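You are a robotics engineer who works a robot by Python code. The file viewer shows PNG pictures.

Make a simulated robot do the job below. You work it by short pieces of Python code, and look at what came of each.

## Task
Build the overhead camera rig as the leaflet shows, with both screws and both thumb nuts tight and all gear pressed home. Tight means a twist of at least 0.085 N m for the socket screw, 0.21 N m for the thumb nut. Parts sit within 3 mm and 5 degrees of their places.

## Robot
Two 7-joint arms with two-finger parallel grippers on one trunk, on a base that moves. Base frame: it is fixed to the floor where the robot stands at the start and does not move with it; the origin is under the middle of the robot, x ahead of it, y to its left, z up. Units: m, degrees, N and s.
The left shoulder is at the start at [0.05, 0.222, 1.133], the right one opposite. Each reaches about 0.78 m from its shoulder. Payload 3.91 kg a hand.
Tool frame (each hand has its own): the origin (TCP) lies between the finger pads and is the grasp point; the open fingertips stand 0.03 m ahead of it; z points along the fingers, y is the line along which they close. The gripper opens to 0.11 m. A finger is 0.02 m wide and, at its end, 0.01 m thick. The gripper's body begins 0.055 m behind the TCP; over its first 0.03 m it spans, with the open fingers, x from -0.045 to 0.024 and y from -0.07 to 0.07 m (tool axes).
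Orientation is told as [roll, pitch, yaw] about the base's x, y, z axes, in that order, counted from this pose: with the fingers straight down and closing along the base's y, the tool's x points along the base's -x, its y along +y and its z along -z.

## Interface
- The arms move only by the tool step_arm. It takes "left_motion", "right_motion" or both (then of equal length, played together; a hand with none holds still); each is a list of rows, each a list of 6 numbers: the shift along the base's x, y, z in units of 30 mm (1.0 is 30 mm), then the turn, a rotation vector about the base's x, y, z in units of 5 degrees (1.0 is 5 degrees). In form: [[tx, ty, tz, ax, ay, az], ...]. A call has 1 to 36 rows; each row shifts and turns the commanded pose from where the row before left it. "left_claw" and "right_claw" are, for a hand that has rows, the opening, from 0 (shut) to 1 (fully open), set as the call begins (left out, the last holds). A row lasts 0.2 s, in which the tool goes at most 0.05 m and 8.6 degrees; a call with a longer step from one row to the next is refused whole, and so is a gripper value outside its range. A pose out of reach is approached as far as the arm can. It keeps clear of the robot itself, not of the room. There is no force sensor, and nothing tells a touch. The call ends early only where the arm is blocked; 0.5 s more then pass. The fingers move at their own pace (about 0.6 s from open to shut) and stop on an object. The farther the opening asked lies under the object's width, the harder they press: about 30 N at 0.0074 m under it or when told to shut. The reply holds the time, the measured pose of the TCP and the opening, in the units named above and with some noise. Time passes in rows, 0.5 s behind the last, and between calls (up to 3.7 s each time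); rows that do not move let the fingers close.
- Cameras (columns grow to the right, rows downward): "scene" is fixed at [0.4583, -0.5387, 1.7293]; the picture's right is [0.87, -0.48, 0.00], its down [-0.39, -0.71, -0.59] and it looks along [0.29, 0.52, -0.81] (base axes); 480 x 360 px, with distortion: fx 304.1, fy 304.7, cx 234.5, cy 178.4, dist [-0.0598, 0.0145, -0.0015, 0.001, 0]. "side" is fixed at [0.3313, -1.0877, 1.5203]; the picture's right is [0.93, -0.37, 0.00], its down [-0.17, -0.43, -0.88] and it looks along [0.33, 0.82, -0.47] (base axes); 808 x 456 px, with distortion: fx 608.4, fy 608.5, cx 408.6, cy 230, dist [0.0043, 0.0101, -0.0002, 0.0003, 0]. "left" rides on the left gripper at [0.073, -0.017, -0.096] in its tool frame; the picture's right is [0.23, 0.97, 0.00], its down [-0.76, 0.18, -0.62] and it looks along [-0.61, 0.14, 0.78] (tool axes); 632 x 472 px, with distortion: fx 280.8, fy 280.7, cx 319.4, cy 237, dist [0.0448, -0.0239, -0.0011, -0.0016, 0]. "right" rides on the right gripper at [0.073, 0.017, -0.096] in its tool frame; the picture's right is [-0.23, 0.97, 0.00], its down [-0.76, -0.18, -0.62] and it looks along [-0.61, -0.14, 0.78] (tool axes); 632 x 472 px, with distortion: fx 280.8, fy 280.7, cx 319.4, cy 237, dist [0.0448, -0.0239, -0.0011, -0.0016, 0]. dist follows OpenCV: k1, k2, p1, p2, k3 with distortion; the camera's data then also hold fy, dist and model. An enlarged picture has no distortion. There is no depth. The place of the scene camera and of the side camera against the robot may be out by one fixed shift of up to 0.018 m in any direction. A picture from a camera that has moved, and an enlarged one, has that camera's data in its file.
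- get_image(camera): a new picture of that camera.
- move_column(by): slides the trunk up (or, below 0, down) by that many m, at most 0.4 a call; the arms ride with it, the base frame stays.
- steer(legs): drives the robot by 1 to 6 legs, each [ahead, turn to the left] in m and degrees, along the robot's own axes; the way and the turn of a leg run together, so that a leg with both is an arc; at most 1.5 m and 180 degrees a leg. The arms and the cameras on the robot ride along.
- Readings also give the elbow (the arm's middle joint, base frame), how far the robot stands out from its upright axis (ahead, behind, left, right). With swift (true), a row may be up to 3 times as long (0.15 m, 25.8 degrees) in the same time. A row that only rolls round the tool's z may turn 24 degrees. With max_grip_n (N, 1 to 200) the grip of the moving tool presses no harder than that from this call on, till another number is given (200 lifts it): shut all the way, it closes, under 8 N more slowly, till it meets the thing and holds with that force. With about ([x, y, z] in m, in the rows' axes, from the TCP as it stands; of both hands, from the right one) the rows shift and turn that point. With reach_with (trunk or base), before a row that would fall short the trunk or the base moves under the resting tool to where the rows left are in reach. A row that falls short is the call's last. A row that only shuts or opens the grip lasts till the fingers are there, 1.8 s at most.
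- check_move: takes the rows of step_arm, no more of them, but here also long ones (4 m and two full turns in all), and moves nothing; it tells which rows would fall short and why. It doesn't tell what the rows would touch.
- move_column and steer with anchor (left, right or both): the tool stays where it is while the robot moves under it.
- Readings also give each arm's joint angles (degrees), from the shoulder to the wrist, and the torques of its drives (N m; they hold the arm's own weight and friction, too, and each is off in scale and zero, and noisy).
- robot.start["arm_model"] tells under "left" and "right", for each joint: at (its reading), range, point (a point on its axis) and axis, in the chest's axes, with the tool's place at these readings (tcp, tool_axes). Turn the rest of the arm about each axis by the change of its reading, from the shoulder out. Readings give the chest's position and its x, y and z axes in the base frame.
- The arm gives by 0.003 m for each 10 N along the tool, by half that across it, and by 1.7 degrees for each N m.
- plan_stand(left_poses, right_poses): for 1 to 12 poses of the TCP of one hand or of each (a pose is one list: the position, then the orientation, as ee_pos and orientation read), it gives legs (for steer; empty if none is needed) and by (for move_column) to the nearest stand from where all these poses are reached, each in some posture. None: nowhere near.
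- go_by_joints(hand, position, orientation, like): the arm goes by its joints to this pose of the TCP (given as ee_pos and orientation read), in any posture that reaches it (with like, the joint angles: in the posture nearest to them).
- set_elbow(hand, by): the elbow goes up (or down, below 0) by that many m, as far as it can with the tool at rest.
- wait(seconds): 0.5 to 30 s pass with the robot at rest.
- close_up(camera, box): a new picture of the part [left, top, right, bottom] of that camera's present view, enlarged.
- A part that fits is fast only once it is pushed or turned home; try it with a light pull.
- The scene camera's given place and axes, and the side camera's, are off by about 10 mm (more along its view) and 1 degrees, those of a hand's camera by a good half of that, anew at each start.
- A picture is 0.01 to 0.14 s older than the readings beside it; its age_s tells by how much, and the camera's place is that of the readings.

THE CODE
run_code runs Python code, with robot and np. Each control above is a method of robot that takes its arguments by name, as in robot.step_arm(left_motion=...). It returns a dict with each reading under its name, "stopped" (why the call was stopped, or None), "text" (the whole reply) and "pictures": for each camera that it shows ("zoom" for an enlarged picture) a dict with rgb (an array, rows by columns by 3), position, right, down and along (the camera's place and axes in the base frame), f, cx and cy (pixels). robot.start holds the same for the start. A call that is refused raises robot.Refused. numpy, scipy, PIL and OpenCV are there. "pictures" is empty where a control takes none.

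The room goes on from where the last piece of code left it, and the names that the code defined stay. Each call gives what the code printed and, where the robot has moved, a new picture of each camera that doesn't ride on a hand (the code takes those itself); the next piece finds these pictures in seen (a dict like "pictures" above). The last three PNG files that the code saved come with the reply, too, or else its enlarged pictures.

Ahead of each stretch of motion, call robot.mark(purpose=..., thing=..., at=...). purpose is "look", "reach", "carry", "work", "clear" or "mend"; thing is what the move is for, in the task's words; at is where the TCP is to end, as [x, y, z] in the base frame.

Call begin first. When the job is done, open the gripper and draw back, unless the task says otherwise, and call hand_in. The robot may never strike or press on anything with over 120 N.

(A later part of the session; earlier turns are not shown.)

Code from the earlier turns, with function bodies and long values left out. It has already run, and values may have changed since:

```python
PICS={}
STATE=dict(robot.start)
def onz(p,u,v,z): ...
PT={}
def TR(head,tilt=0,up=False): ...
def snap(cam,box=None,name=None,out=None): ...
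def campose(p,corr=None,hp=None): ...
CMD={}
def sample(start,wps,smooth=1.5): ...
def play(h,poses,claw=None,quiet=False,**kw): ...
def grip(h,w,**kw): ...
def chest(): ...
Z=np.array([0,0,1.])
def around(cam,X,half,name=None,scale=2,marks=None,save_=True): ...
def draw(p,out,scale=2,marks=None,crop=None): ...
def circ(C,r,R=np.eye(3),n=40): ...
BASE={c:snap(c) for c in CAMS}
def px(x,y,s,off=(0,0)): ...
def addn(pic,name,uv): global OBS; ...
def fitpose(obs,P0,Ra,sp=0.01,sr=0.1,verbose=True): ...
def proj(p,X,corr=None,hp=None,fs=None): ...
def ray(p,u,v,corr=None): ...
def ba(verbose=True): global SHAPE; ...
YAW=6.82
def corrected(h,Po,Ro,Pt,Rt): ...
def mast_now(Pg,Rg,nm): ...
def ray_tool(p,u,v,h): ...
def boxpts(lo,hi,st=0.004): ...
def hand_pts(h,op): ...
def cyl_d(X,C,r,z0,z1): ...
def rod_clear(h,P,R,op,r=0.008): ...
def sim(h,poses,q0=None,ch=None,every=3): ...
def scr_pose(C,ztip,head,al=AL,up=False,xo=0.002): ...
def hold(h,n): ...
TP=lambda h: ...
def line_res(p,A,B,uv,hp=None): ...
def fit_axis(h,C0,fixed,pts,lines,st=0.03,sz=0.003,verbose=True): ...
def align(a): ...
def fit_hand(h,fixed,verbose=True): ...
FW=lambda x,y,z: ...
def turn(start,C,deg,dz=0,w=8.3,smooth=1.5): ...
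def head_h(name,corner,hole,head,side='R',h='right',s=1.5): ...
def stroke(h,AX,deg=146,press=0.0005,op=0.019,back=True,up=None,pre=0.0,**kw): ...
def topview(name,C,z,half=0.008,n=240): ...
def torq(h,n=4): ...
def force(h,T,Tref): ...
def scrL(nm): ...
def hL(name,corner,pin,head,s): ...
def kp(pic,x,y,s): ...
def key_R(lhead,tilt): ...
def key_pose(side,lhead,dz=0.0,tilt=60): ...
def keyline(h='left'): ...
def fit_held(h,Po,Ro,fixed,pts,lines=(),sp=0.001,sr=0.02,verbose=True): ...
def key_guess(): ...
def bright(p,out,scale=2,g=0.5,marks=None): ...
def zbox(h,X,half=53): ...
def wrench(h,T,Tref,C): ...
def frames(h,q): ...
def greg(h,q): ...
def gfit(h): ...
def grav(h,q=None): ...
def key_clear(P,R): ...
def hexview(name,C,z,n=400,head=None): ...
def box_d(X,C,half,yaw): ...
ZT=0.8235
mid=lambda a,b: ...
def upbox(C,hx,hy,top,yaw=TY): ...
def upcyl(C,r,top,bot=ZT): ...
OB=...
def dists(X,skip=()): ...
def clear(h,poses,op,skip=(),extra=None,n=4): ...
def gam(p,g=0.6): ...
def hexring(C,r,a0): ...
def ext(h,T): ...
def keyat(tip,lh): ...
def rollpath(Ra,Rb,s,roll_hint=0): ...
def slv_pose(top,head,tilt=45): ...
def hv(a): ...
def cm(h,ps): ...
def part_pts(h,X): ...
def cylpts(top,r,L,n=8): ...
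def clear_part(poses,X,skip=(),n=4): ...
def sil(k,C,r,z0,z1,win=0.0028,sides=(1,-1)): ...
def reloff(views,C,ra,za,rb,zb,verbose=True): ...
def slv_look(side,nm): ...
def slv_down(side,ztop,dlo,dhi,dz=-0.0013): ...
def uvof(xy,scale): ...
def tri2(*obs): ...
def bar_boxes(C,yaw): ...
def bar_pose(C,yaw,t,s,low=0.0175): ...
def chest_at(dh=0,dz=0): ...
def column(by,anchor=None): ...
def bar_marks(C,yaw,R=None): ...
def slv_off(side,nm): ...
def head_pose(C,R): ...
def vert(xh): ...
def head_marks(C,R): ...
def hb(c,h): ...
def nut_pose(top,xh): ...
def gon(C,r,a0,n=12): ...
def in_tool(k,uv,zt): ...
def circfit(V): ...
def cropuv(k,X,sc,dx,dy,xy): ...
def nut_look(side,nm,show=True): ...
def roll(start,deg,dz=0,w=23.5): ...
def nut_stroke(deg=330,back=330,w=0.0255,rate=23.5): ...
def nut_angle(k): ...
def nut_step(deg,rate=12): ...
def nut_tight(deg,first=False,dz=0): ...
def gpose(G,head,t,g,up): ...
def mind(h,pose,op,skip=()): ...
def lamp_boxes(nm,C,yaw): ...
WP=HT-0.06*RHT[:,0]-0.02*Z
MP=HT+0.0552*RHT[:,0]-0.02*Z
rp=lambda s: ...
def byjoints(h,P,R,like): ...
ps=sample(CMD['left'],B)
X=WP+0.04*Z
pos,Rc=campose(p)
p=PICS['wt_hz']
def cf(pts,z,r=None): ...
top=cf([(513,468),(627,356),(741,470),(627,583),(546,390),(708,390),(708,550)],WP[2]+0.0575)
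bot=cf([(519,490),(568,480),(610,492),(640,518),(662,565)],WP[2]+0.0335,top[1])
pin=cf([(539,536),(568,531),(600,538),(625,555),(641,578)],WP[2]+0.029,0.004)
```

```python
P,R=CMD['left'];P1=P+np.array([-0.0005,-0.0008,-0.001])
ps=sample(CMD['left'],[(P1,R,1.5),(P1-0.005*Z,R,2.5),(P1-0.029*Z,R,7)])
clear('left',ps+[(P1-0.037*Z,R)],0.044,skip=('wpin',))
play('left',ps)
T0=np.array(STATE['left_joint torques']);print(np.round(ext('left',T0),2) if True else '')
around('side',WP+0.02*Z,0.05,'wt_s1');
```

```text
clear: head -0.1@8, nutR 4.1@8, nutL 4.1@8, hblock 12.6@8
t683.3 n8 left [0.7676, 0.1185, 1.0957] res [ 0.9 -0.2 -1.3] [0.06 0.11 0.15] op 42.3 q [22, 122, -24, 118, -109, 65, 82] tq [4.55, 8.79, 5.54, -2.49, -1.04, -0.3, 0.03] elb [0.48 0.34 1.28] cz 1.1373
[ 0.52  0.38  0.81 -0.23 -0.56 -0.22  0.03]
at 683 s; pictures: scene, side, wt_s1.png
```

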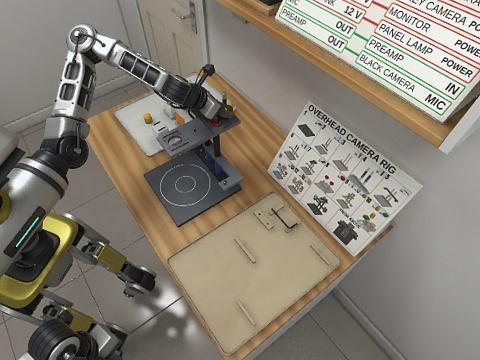

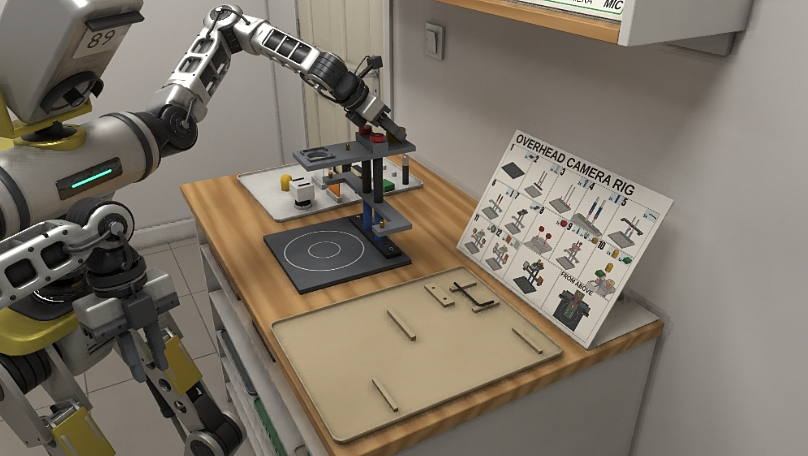

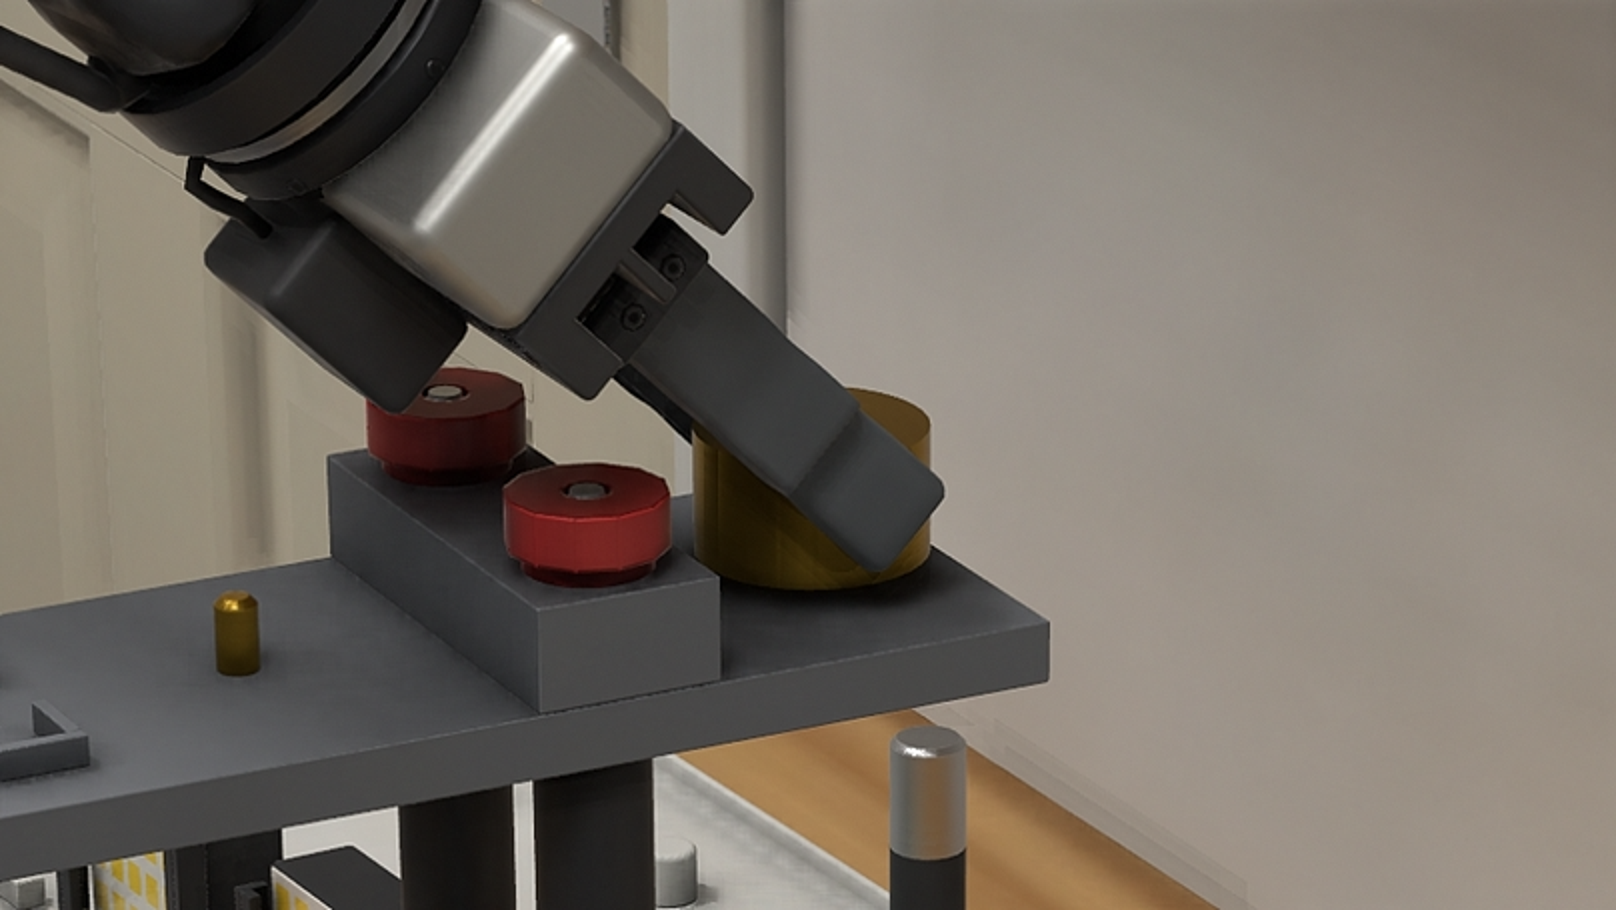

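```python
E0=ext('left',T0)
robot.mark(purpose="work", thing="brass weight", at=[float(x) for x in CMD['left'][0]-0.003*Z])
P,R=CMD['left']
play('left',[(P-0.002*i*Z,R) for i in range(1,5)])
force('left',ext('left',STATE['left_joint torques']),E0)
around('side',WP+0.02*Z,0.05,'wt_s2',marks=[circ(WP,0.022),circ(WP+0.024*Z,0.022)]);
p=snap('left',[306-80,204-60,306+80,204+60],name='wt_hz2');bright(p,'wt_hz2.png',1.5,0.6)
```

```text
t684.2 n4 left [0.7665, 0.1191, 1.0939] res [-0.2  0.4  4.9] [-0.08 -0.51  0.24] op 42.3 q [22, 122, -24, 119, -110, 64, 83] tq [1.72, 5.89, 3.63, -0.4, 0.28, -0.3, -0.04] elb [0.48 0.34 1.28] cz 1.1383
force of the hand [-1.9 -1.4 -7.3]
at 684 s; pictures: scene, side, wt_s2.png, wt_hz2.png
```

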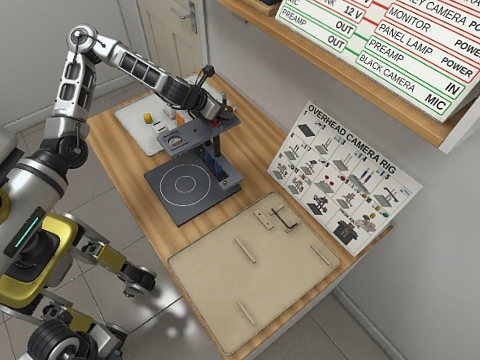

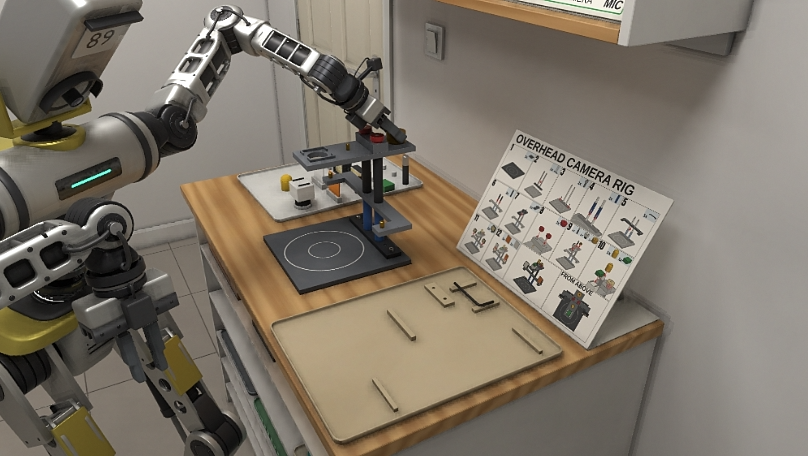

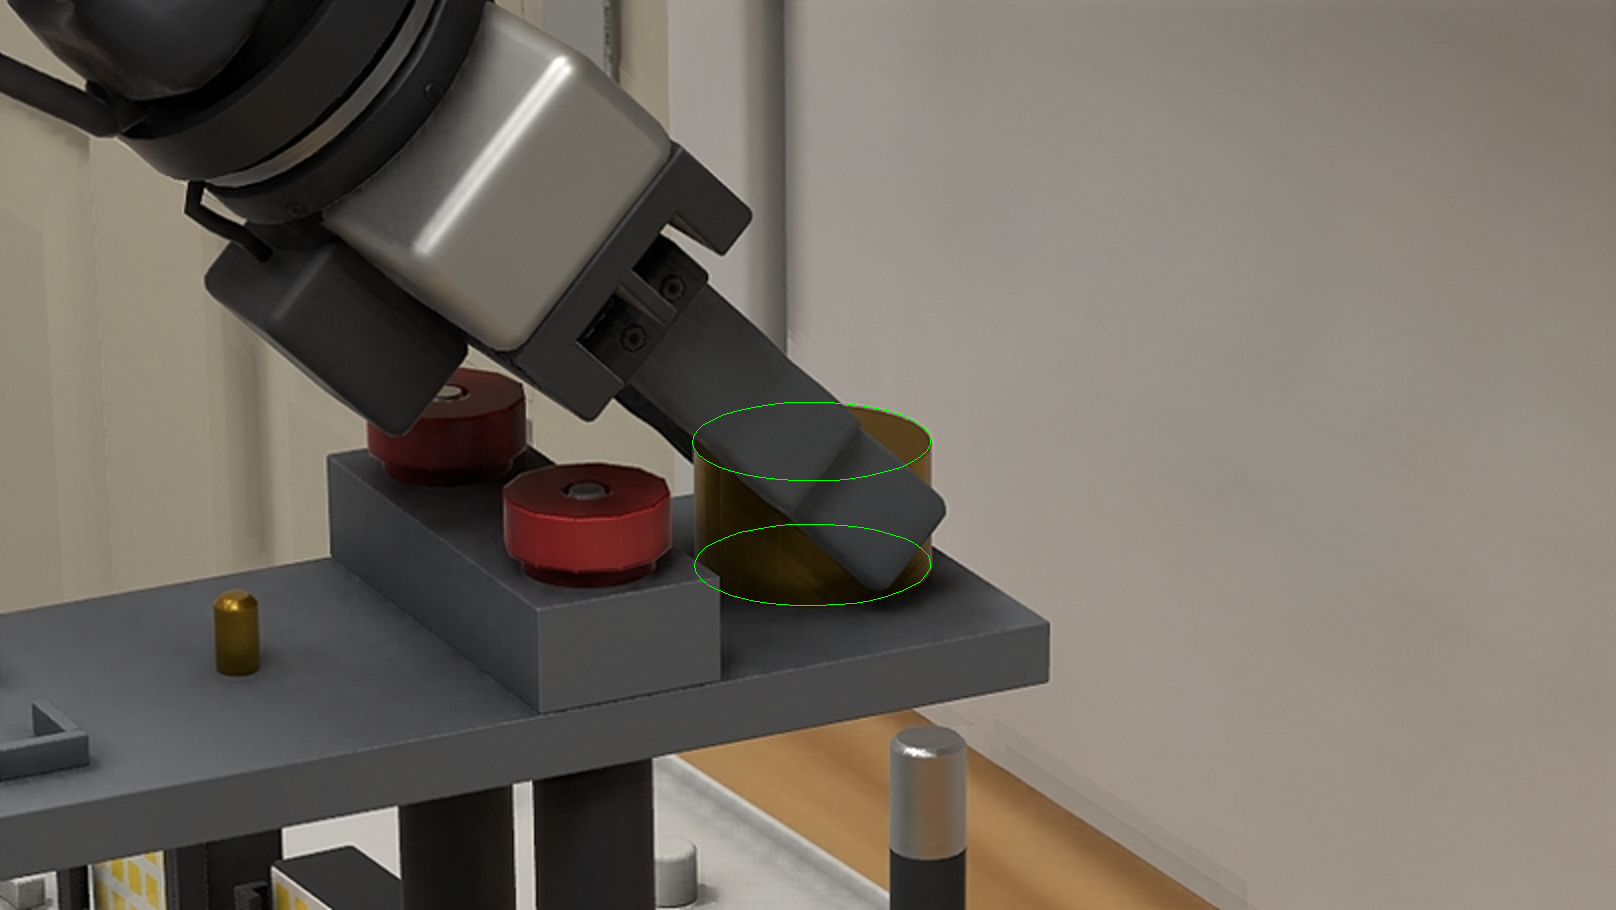

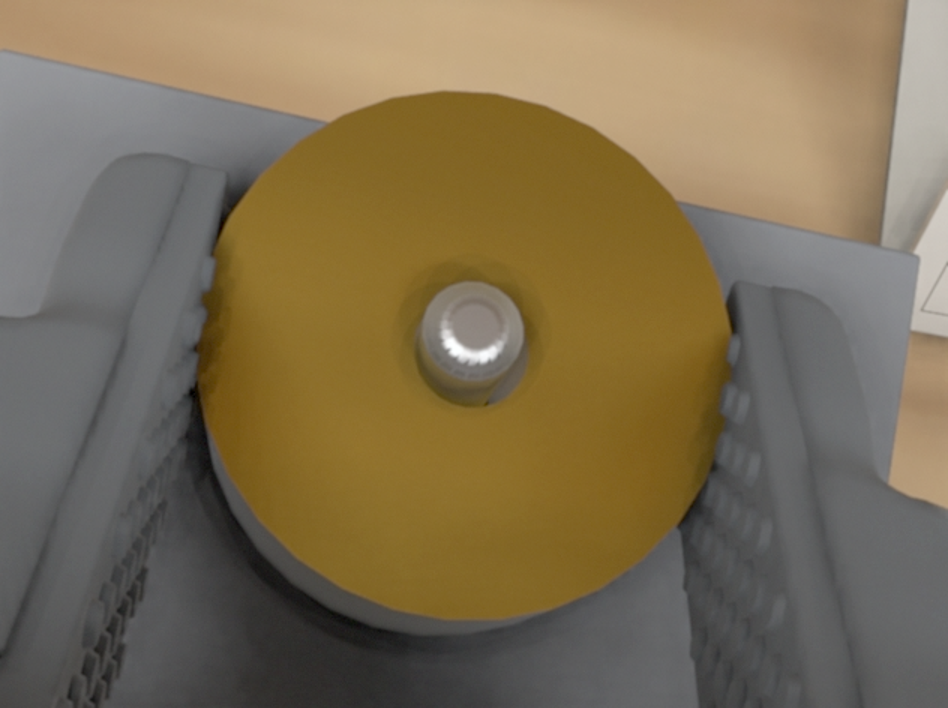

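```python
p=snap('side',[520,215,655,291],name='lf9');draw(p,'lf9.png',2)
p=snap('side',[455,215,590,291],name='lf11');draw(p,'lf11.png',2)
p=snap('side',[520,260,655,336],name='lf13');draw(p,'lf13.png',2)
```

```text
at 684 s; pictures: lf9.png, lf11.png, lf13.png
```

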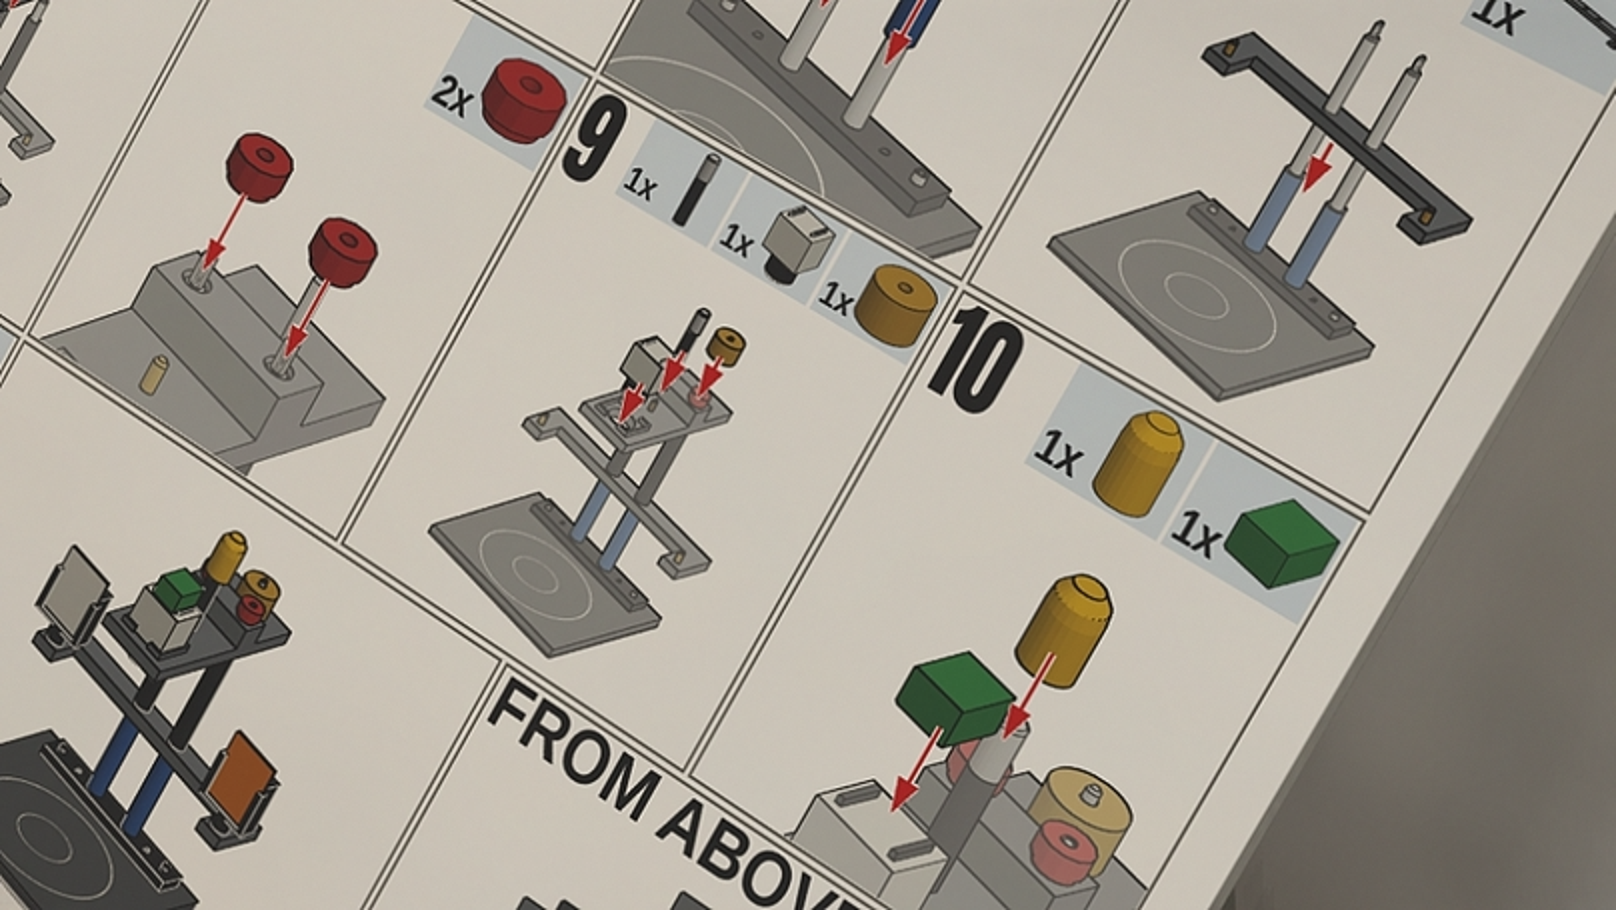

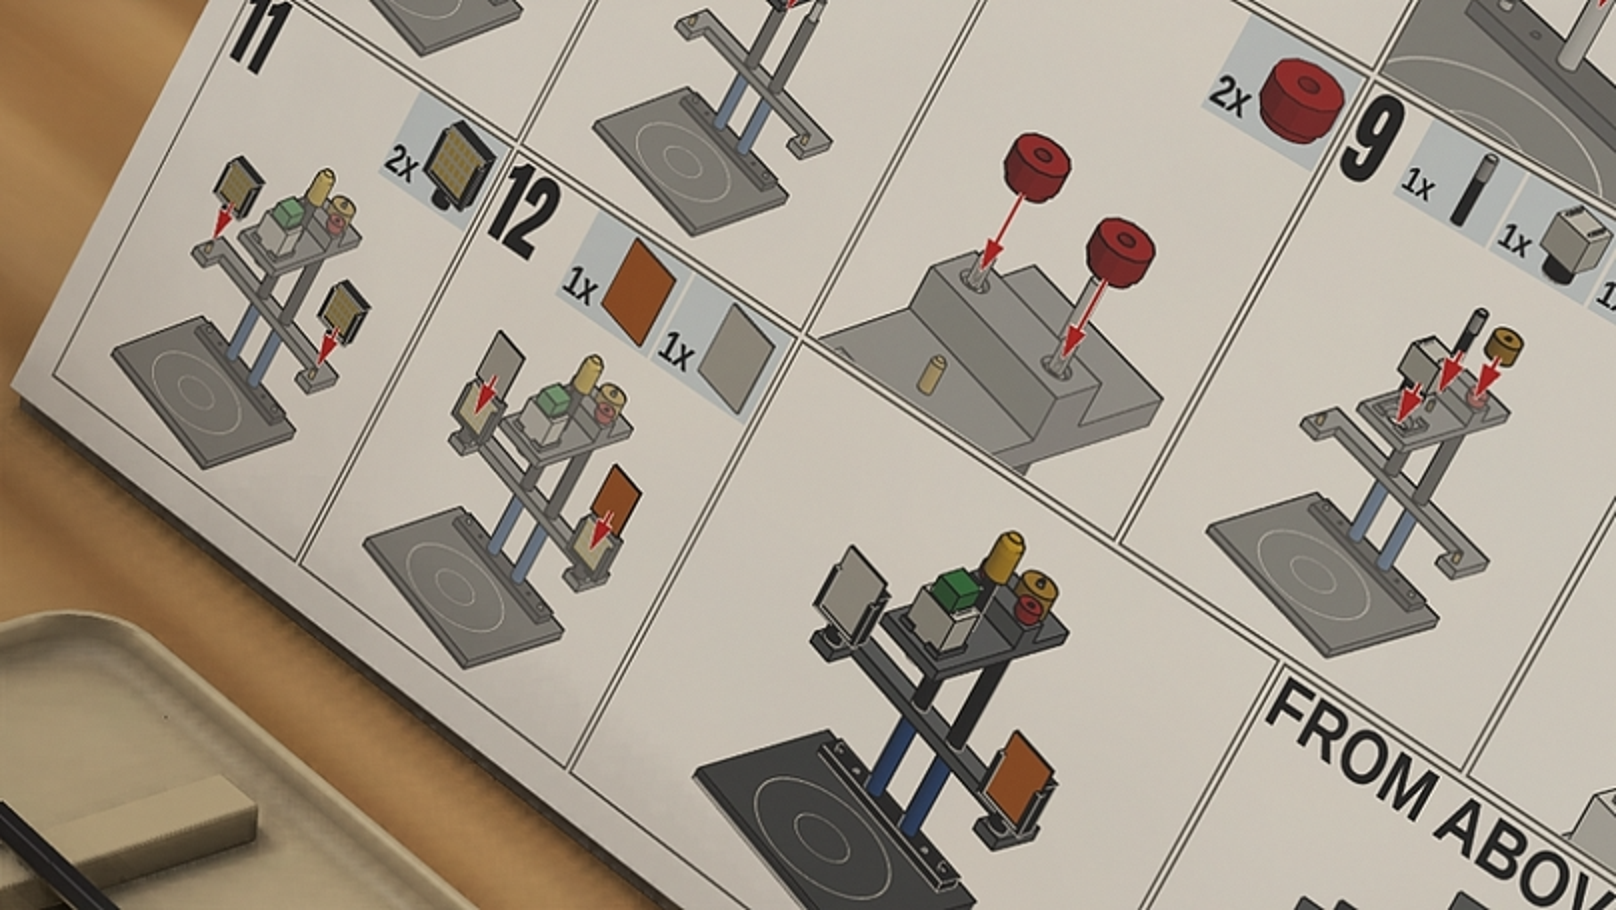

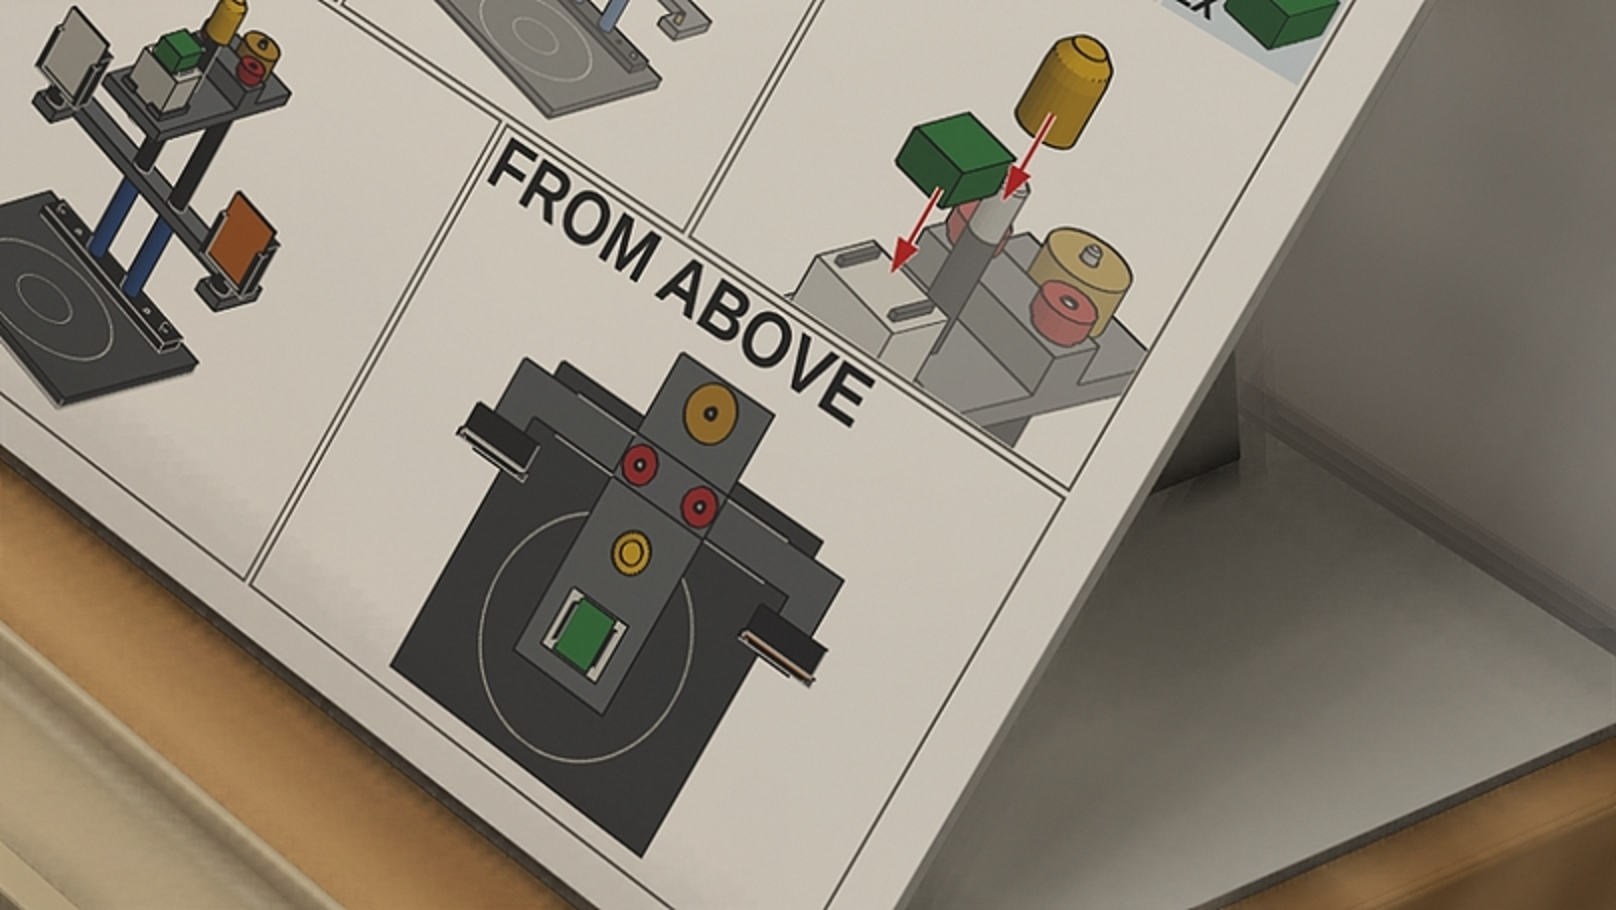

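```python
P,R=CMD['left']
play('left',[(P-0.0025*i*Z,R) for i in range(1,3)])
force('left',ext('left',STATE['left_joint torques']),E0)
around('side',WP+0.02*Z,0.05,'wt_s3',marks=[circ(WP,0.022),circ(WP+0.024*Z,0.022)]);
P,R=CMD['left']
play('left',[(P+d*Z,R) for d in (0.004,0.008,0.011,0.013,0.0145)])
force('left',ext('left',STATE['left_joint torques']),E0)
around('side',WP+0.02*Z,0.05,'wt_s4',marks=[circ(WP,0.022),circ(WP+0.024*Z,0.022)]);
```

```text
t684.8 n2 left [0.7663, 0.119, 1.0935] res [-0.4  0.3  9.5] [-0.36 -1.05  0.28] op 42.1 q [22, 121, -25, 119, -112, 64, 84] tq [-0.26, 3.9, 0.63, 1.02, 1.42, -0.14, -0.12] elb [0.48 0.34 1.28] cz 1.1383
force of the hand [ -2.5  -0.9 -14.6]
t686.3 n5 left [0.7666, 0.119, 1.0966] res [-0.1  0.3 -1.9] [0.06 0.11 0.05] op 42.0 q [21, 123, -23, 118, -108, 64, 82] tq [4.83, 9.16, 5.78, -3.24, -1.05, -0.21, -0.05] elb [0.47 0.33 1.28] cz 1.1346
force of the hand [0.3 0.6 0.9]
at 686 s; pictures: scene, side, wt_s3.png, wt_s4.png
```

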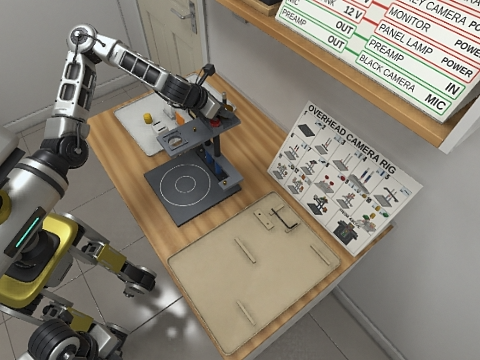

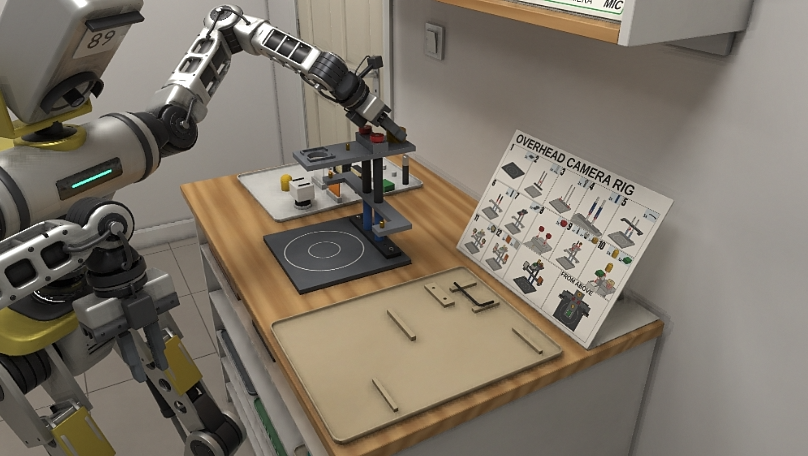

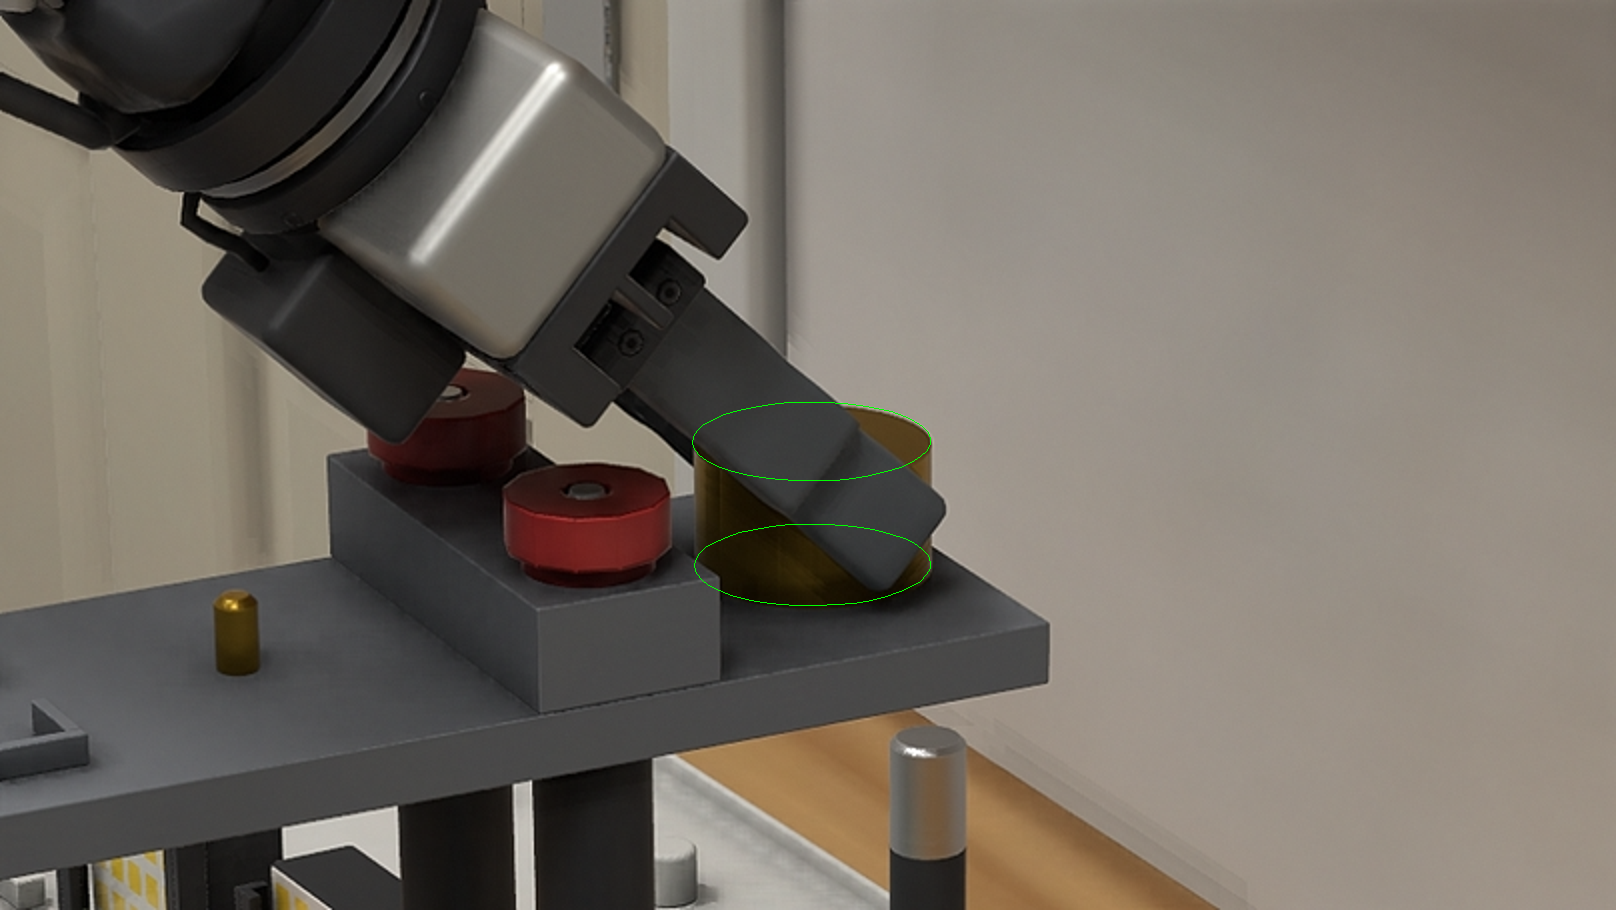

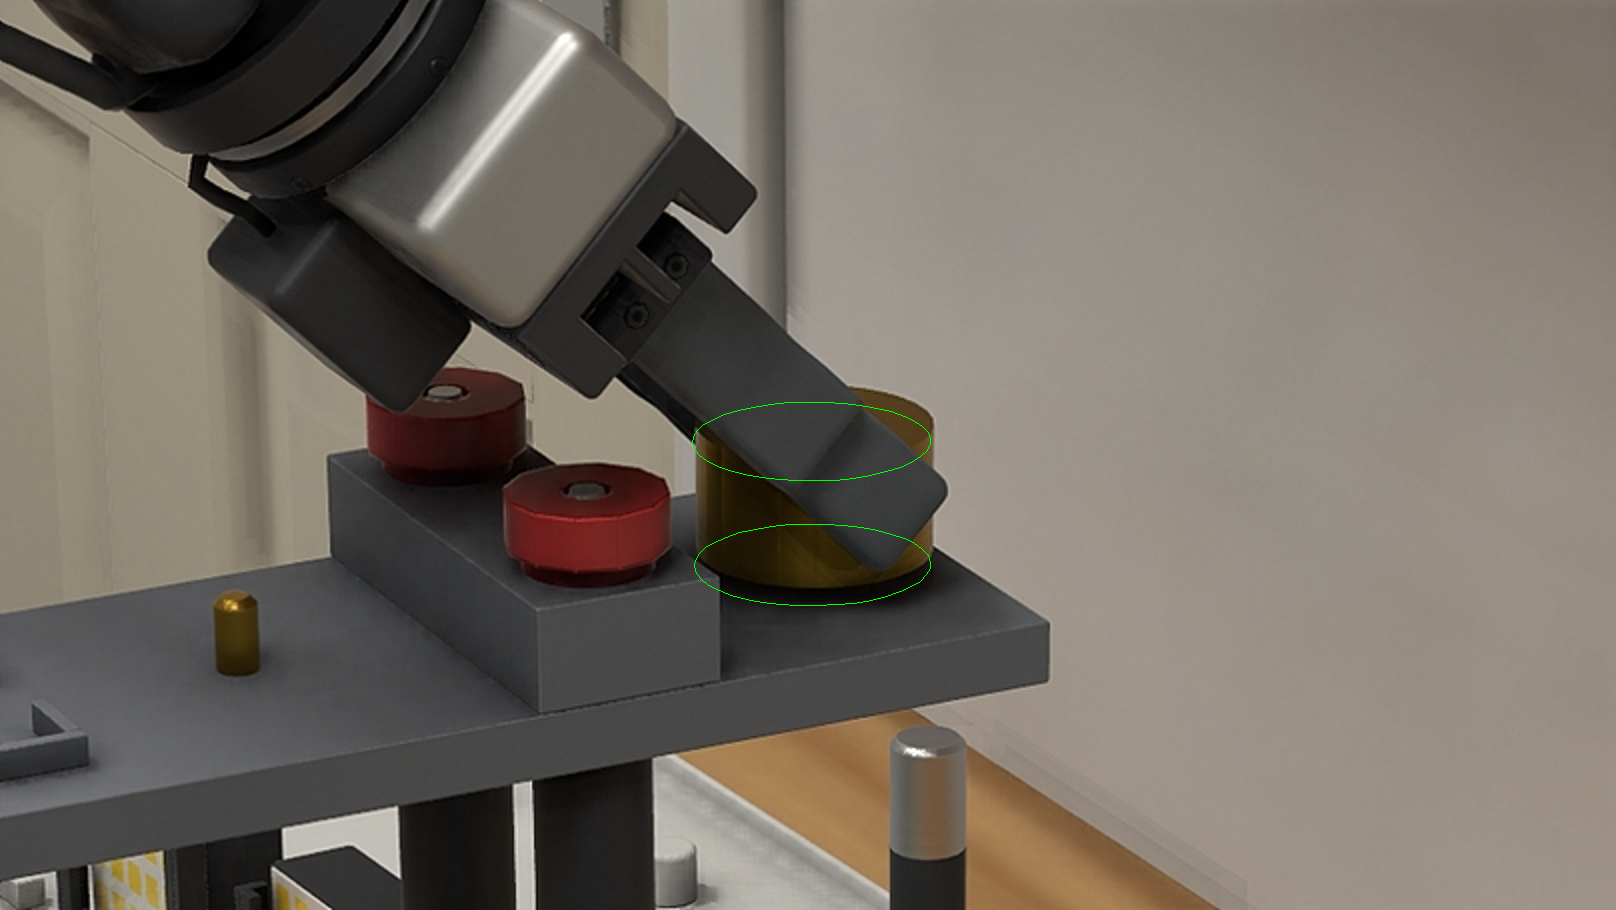

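```python
MT=np.array(PT['mic']);print(MT)
mk=[circ(MT-0.002*Z,0.009),circ([MT[0],MT[1],ZT],0.009)]
BASE['left']=snap('left')
around('left',MT-0.04*Z,0.07,'mic_l',marks=mk)
around('side',MT-0.04*Z,0.05,'mic_s',marks=mk)
around('scene',MT-0.04*Z,0.05,'mic_c',marks=mk);
```

```text
[0.9123 0.3963 0.9066]
at 686 s; pictures: mic_l.png, mic_s.png, mic_c.png
```

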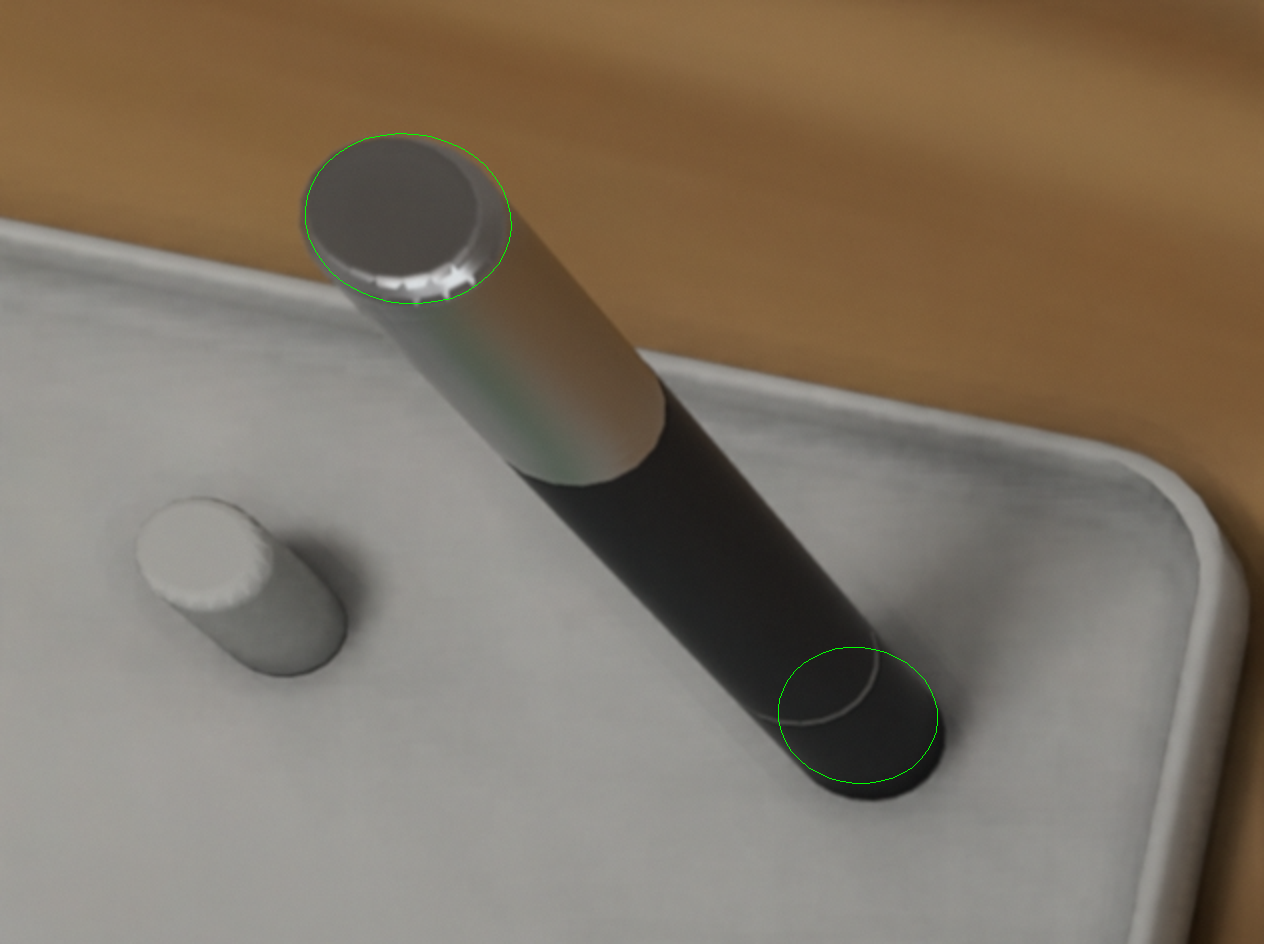

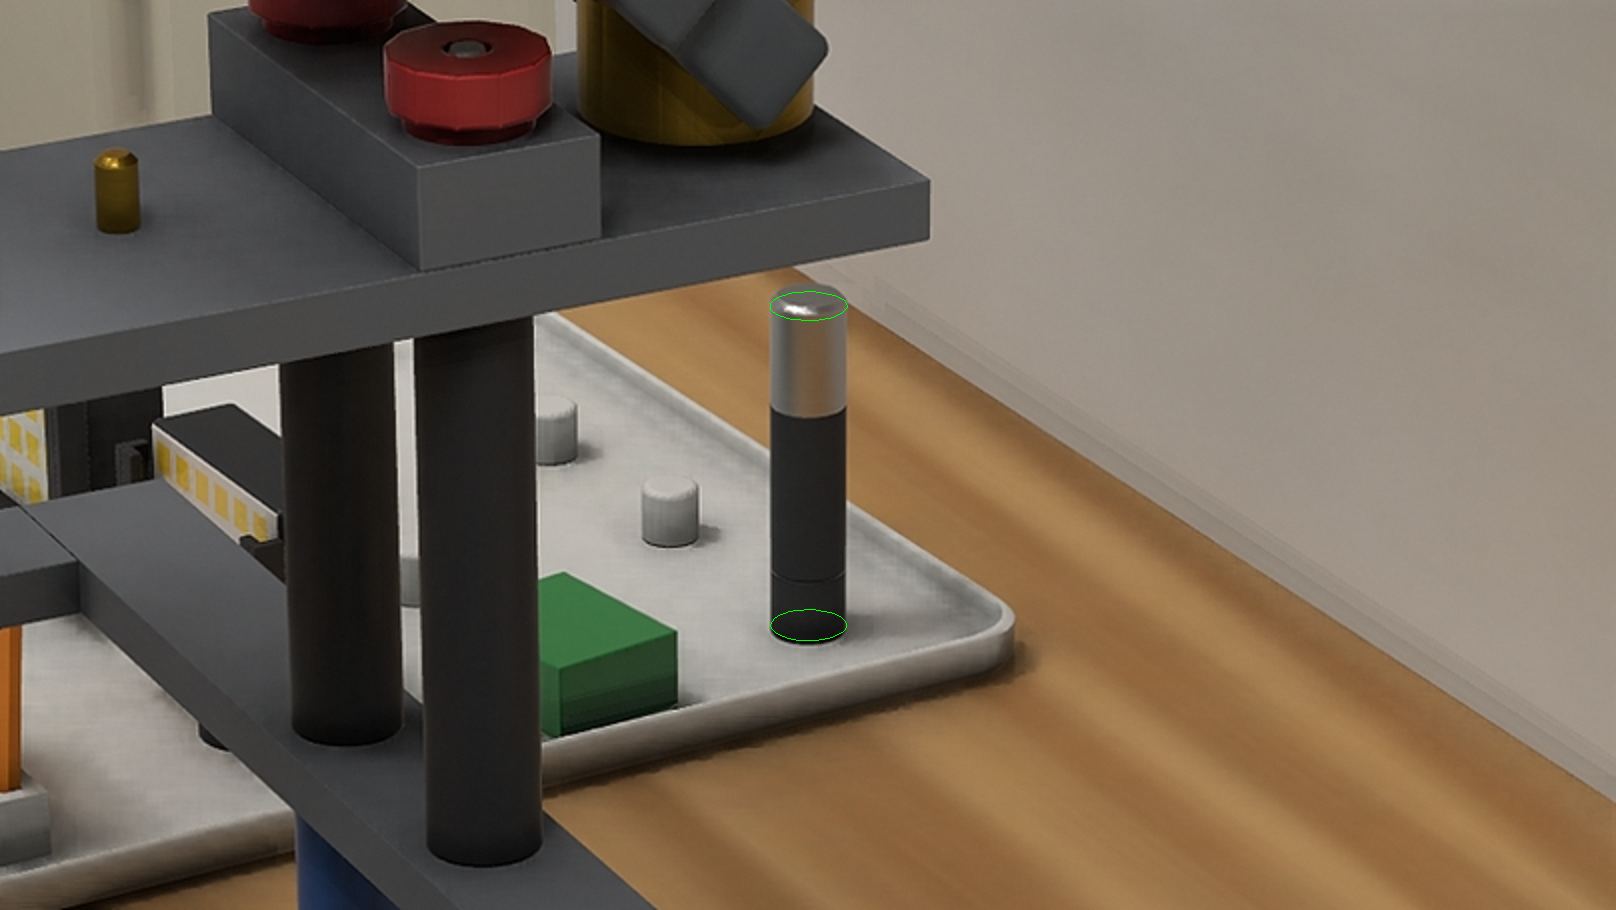

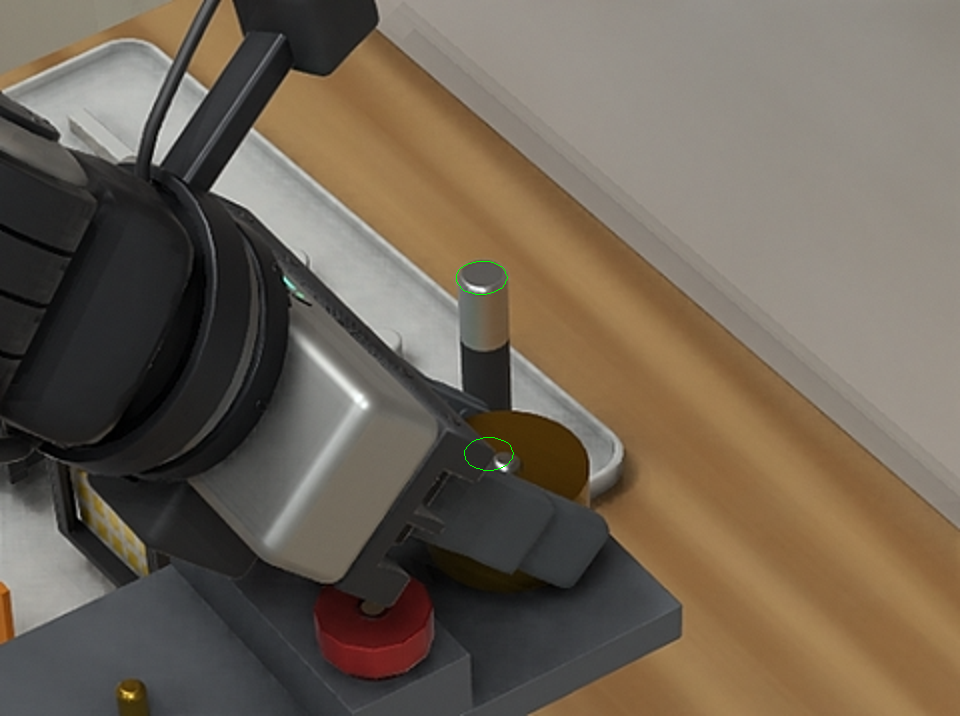

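```python
print([ (j['range']) for j in robot.start['arm_model']['left']['joints']] if 'joints' in robot.start['arm_model']['left'] else robot.start['arm_model']['left'].keys())
OB['wt']=upcyl(WP,0.022,WP[2]+0.024,WP[2])
for t,hd,hd2 in [(45,20,7),(30,20,7),(30,20,-20),(25,20,0)]:
    print('== tilt',t,hd,hd2)
    Pg,Rg=gpose([MT[0],MT[1],0.868],hd,t,0.015,True)
    Ph,Rh=gpose(MP+(0.045+0.0175)*Z,hd2,t,0.015,True)
    P,R=CMD['left']
    A=[(P+0.04*Z,R,20),(np.array([0.80,0.26,1.12]),TR(14,(t+45)/2,True),40),(Pg-0.06*Rg[:,2]+0.02*Z,Rg,40),(Pg,Rg,12)]
    ps=sample(CMD['left'],A);q=sim('left',ps,every=50);clear('left',ps[3:],0.05,skip=('mic',))
    Bm=[(Pg+0.03*Z,Rg,10),(np.array([0.80,0.30,1.10]),TR((hd+hd2)/2,t,True),40),(Ph+np.array([0.005,0.05,0.02]),Rh,40),(Ph,Rh,15)]
    ps=sample((Pg,Rg),Bm);q=sim('left',ps,q0=q,every=5);clear('left',ps,0.018,skip=('mic',))
```

```text
dict_keys(['at', 'range', 'point', 'axis', 'slides', 'tcp', 'tool_axes'])
== tilt 45 20 7
0 [  21.  123.  -23.  117. -107.   64.   81.] err 0.0 elb [0.47 0.34 1.29] wr [0.63 0.1  1.24]
19 [  38.   98.  -79.   61. -108.   23.   60.] err 0.0 elb [0.52 0.34 1.15] wr [0.78 0.35 1.01]
clear: wpin 17.1@0, wt 20.1@0, pg4 24.4@16, lampB 25.0@16
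0 [  38.   98.  -78.   62. -108.   23.   60.] err 0.0 elb [0.52 0.34 1.15] wr [0.78 0.35 1.02]
5 [  41.  113.  -71.   82. -110.   34.   61.] err 0.0 elb [0.48 0.37 1.21] wr [0.74 0.32 1.11]
10 [  44.  134.  -53.  110. -100.   51.   61.] err 0.0 elb [0.39 0.38 1.28] wr [0.65 0.25 1.24]
15 [ 41. 141. -28. 134. -92.  65.  78.] err 0.0 elb [0.36 0.36 1.32] wr [0.53 0.13 1.28]
19 [ 30. 138. -19. 137. -94.  67.  89.] err 0.0 elb [0.4  0.34 1.33] wr [0.52 0.09 1.27]
clear: nutL 23.9@13, lampB 27.3@0, table 29.7@0, mpin 30.9@19
== tilt 30 20 7
0 [  21.  123.  -23.  117. -107.   64.   81.] err 0.0 elb [0.47 0.34 1.29] wr [0.63 0.1  1.24]
19 [ 39.  90. -66.  43. -81.  44.  23.] err 0.0 elb [0.54 0.33 1.13] wr [0.82 0.36 1.05]
clear: wpin 16.2@0, wt 19.5@0, pg4 25.6@16, table 26.3@16
0 [ 39.  91. -65.  43. -81.  44.  23.] err 0.0 elb [0.54 0.33 1.13] wr [0.82 0.36 1.05]
5 [ 41. 107. -61.  68. -87.  52.  35.] err 0.0 elb [0.5  0.36 1.19] wr [0.78 0.33 1.14]
10 [ 43. 127. -45.  98. -85.  68.  45.] err 0.0 elb [0.42 0.38 1.27] wr [0.68 0.26 1.27]
15 [ 39. 134. -24. 123. -77.  77.  65.] err 0.0 elb [0.4  0.37 1.3 ] wr [0.57 0.14 1.32]
19 [ 29. 132. -16. 125. -78.  76.  75.] err 0.0 elb [0.42 0.35 1.31] wr [0.57 0.1  1.3 ]
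clear: nutL 23.4@13, table 29.5@0, mpin 30.7@19, nutR 31.5@19
== tilt 30 20 -20
0 [  21.  123.  -23.  117. -107.   64.   81.] err 0.0 elb [0.47 0.34 1.29] wr [0.63 0.1  1.24]
19 [ 39.  90. -66.  43. -81.  44.  23.] err 0.0 elb [0.54 0.33 1.13] wr [0.82 0.36 1.05]
clear: wpin 16.2@0, wt 19.5@0, pg4 25.6@16, table 26.3@16
0 [ 39.  91. -65.  43. -81.  44.  23.] err 0.0 elb [0.54 0.33 1.13] wr [0.82 0.36 1.05]
5 [ 41. 108. -63.  68. -84.  50.  28.] err 0.0 elb [0.5  0.36 1.2 ] wr [0.78 0.34 1.14]
10 [ 47. 127. -49.  96. -77.  63.  24.] err 0.0 elb [0.41 0.39 1.26] wr [0.68 0.28 1.27]
15 [ 50. 135. -34. 121. -69.  69.  31.] err 0.0 elb [0.38 0.39 1.28] wr [0.58 0.19 1.32]
19 [ 42. 132. -28. 125. -72.  66.  41.] err 0.0 elb [0.4  0.37 1.29] wr [0.57 0.14 1.3 ]
clear: nutL 25.4@13, table 29.5@0, mpin 30.5@19, rodL 34.4@13
== tilt 25 20 0
0 [  21.  123.  -22.  117. -107.   65.   81.] err 0.0 elb [0.47 0.34 1.29] wr [0.63 0.1  1.24]
19 [ 38.  84. -53.  32. -86.  54.  15.] err 0.0 elb [0.55 0.31 1.11] wr [0.83 0.37 1.05]
clear: wpin 15.9@0, wt 19.2@0, pg4 26.1@16, table 26.5@16
0 [ 39.  85. -53.  32. -87.  55.  15.] err 0.0 elb [0.55 0.31 1.11] wr [0.83 0.37 1.06]
5 [ 36. 105. -55.  62. -82.  57.  27.] err 0.0 elb [0.51 0.35 1.19] wr [0.79 0.34 1.15]
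10 [ 40. 126. -44.  93. -78.  70.  36.] err 0.0 elb [0.43 0.37 1.27] wr [0.7  0.26 1.28]
15 [ 39. 135. -25. 118. -70.  76.  53.] err 0.0 elb [0.39 0.36 1.3 ] wr [0.59 0.15 1.33]
19 [ 30. 133. -18. 121. -71.  74.  63.] err 0.0 elb [0.42 0.35 1.32] wr [0.58 0.11 1.31]
clear: nutL 24.1@13, table 29.7@0, mpin 30.8@19, nutR 32.9@19
at 686 s; pictures: none, as the robot has not moved
```

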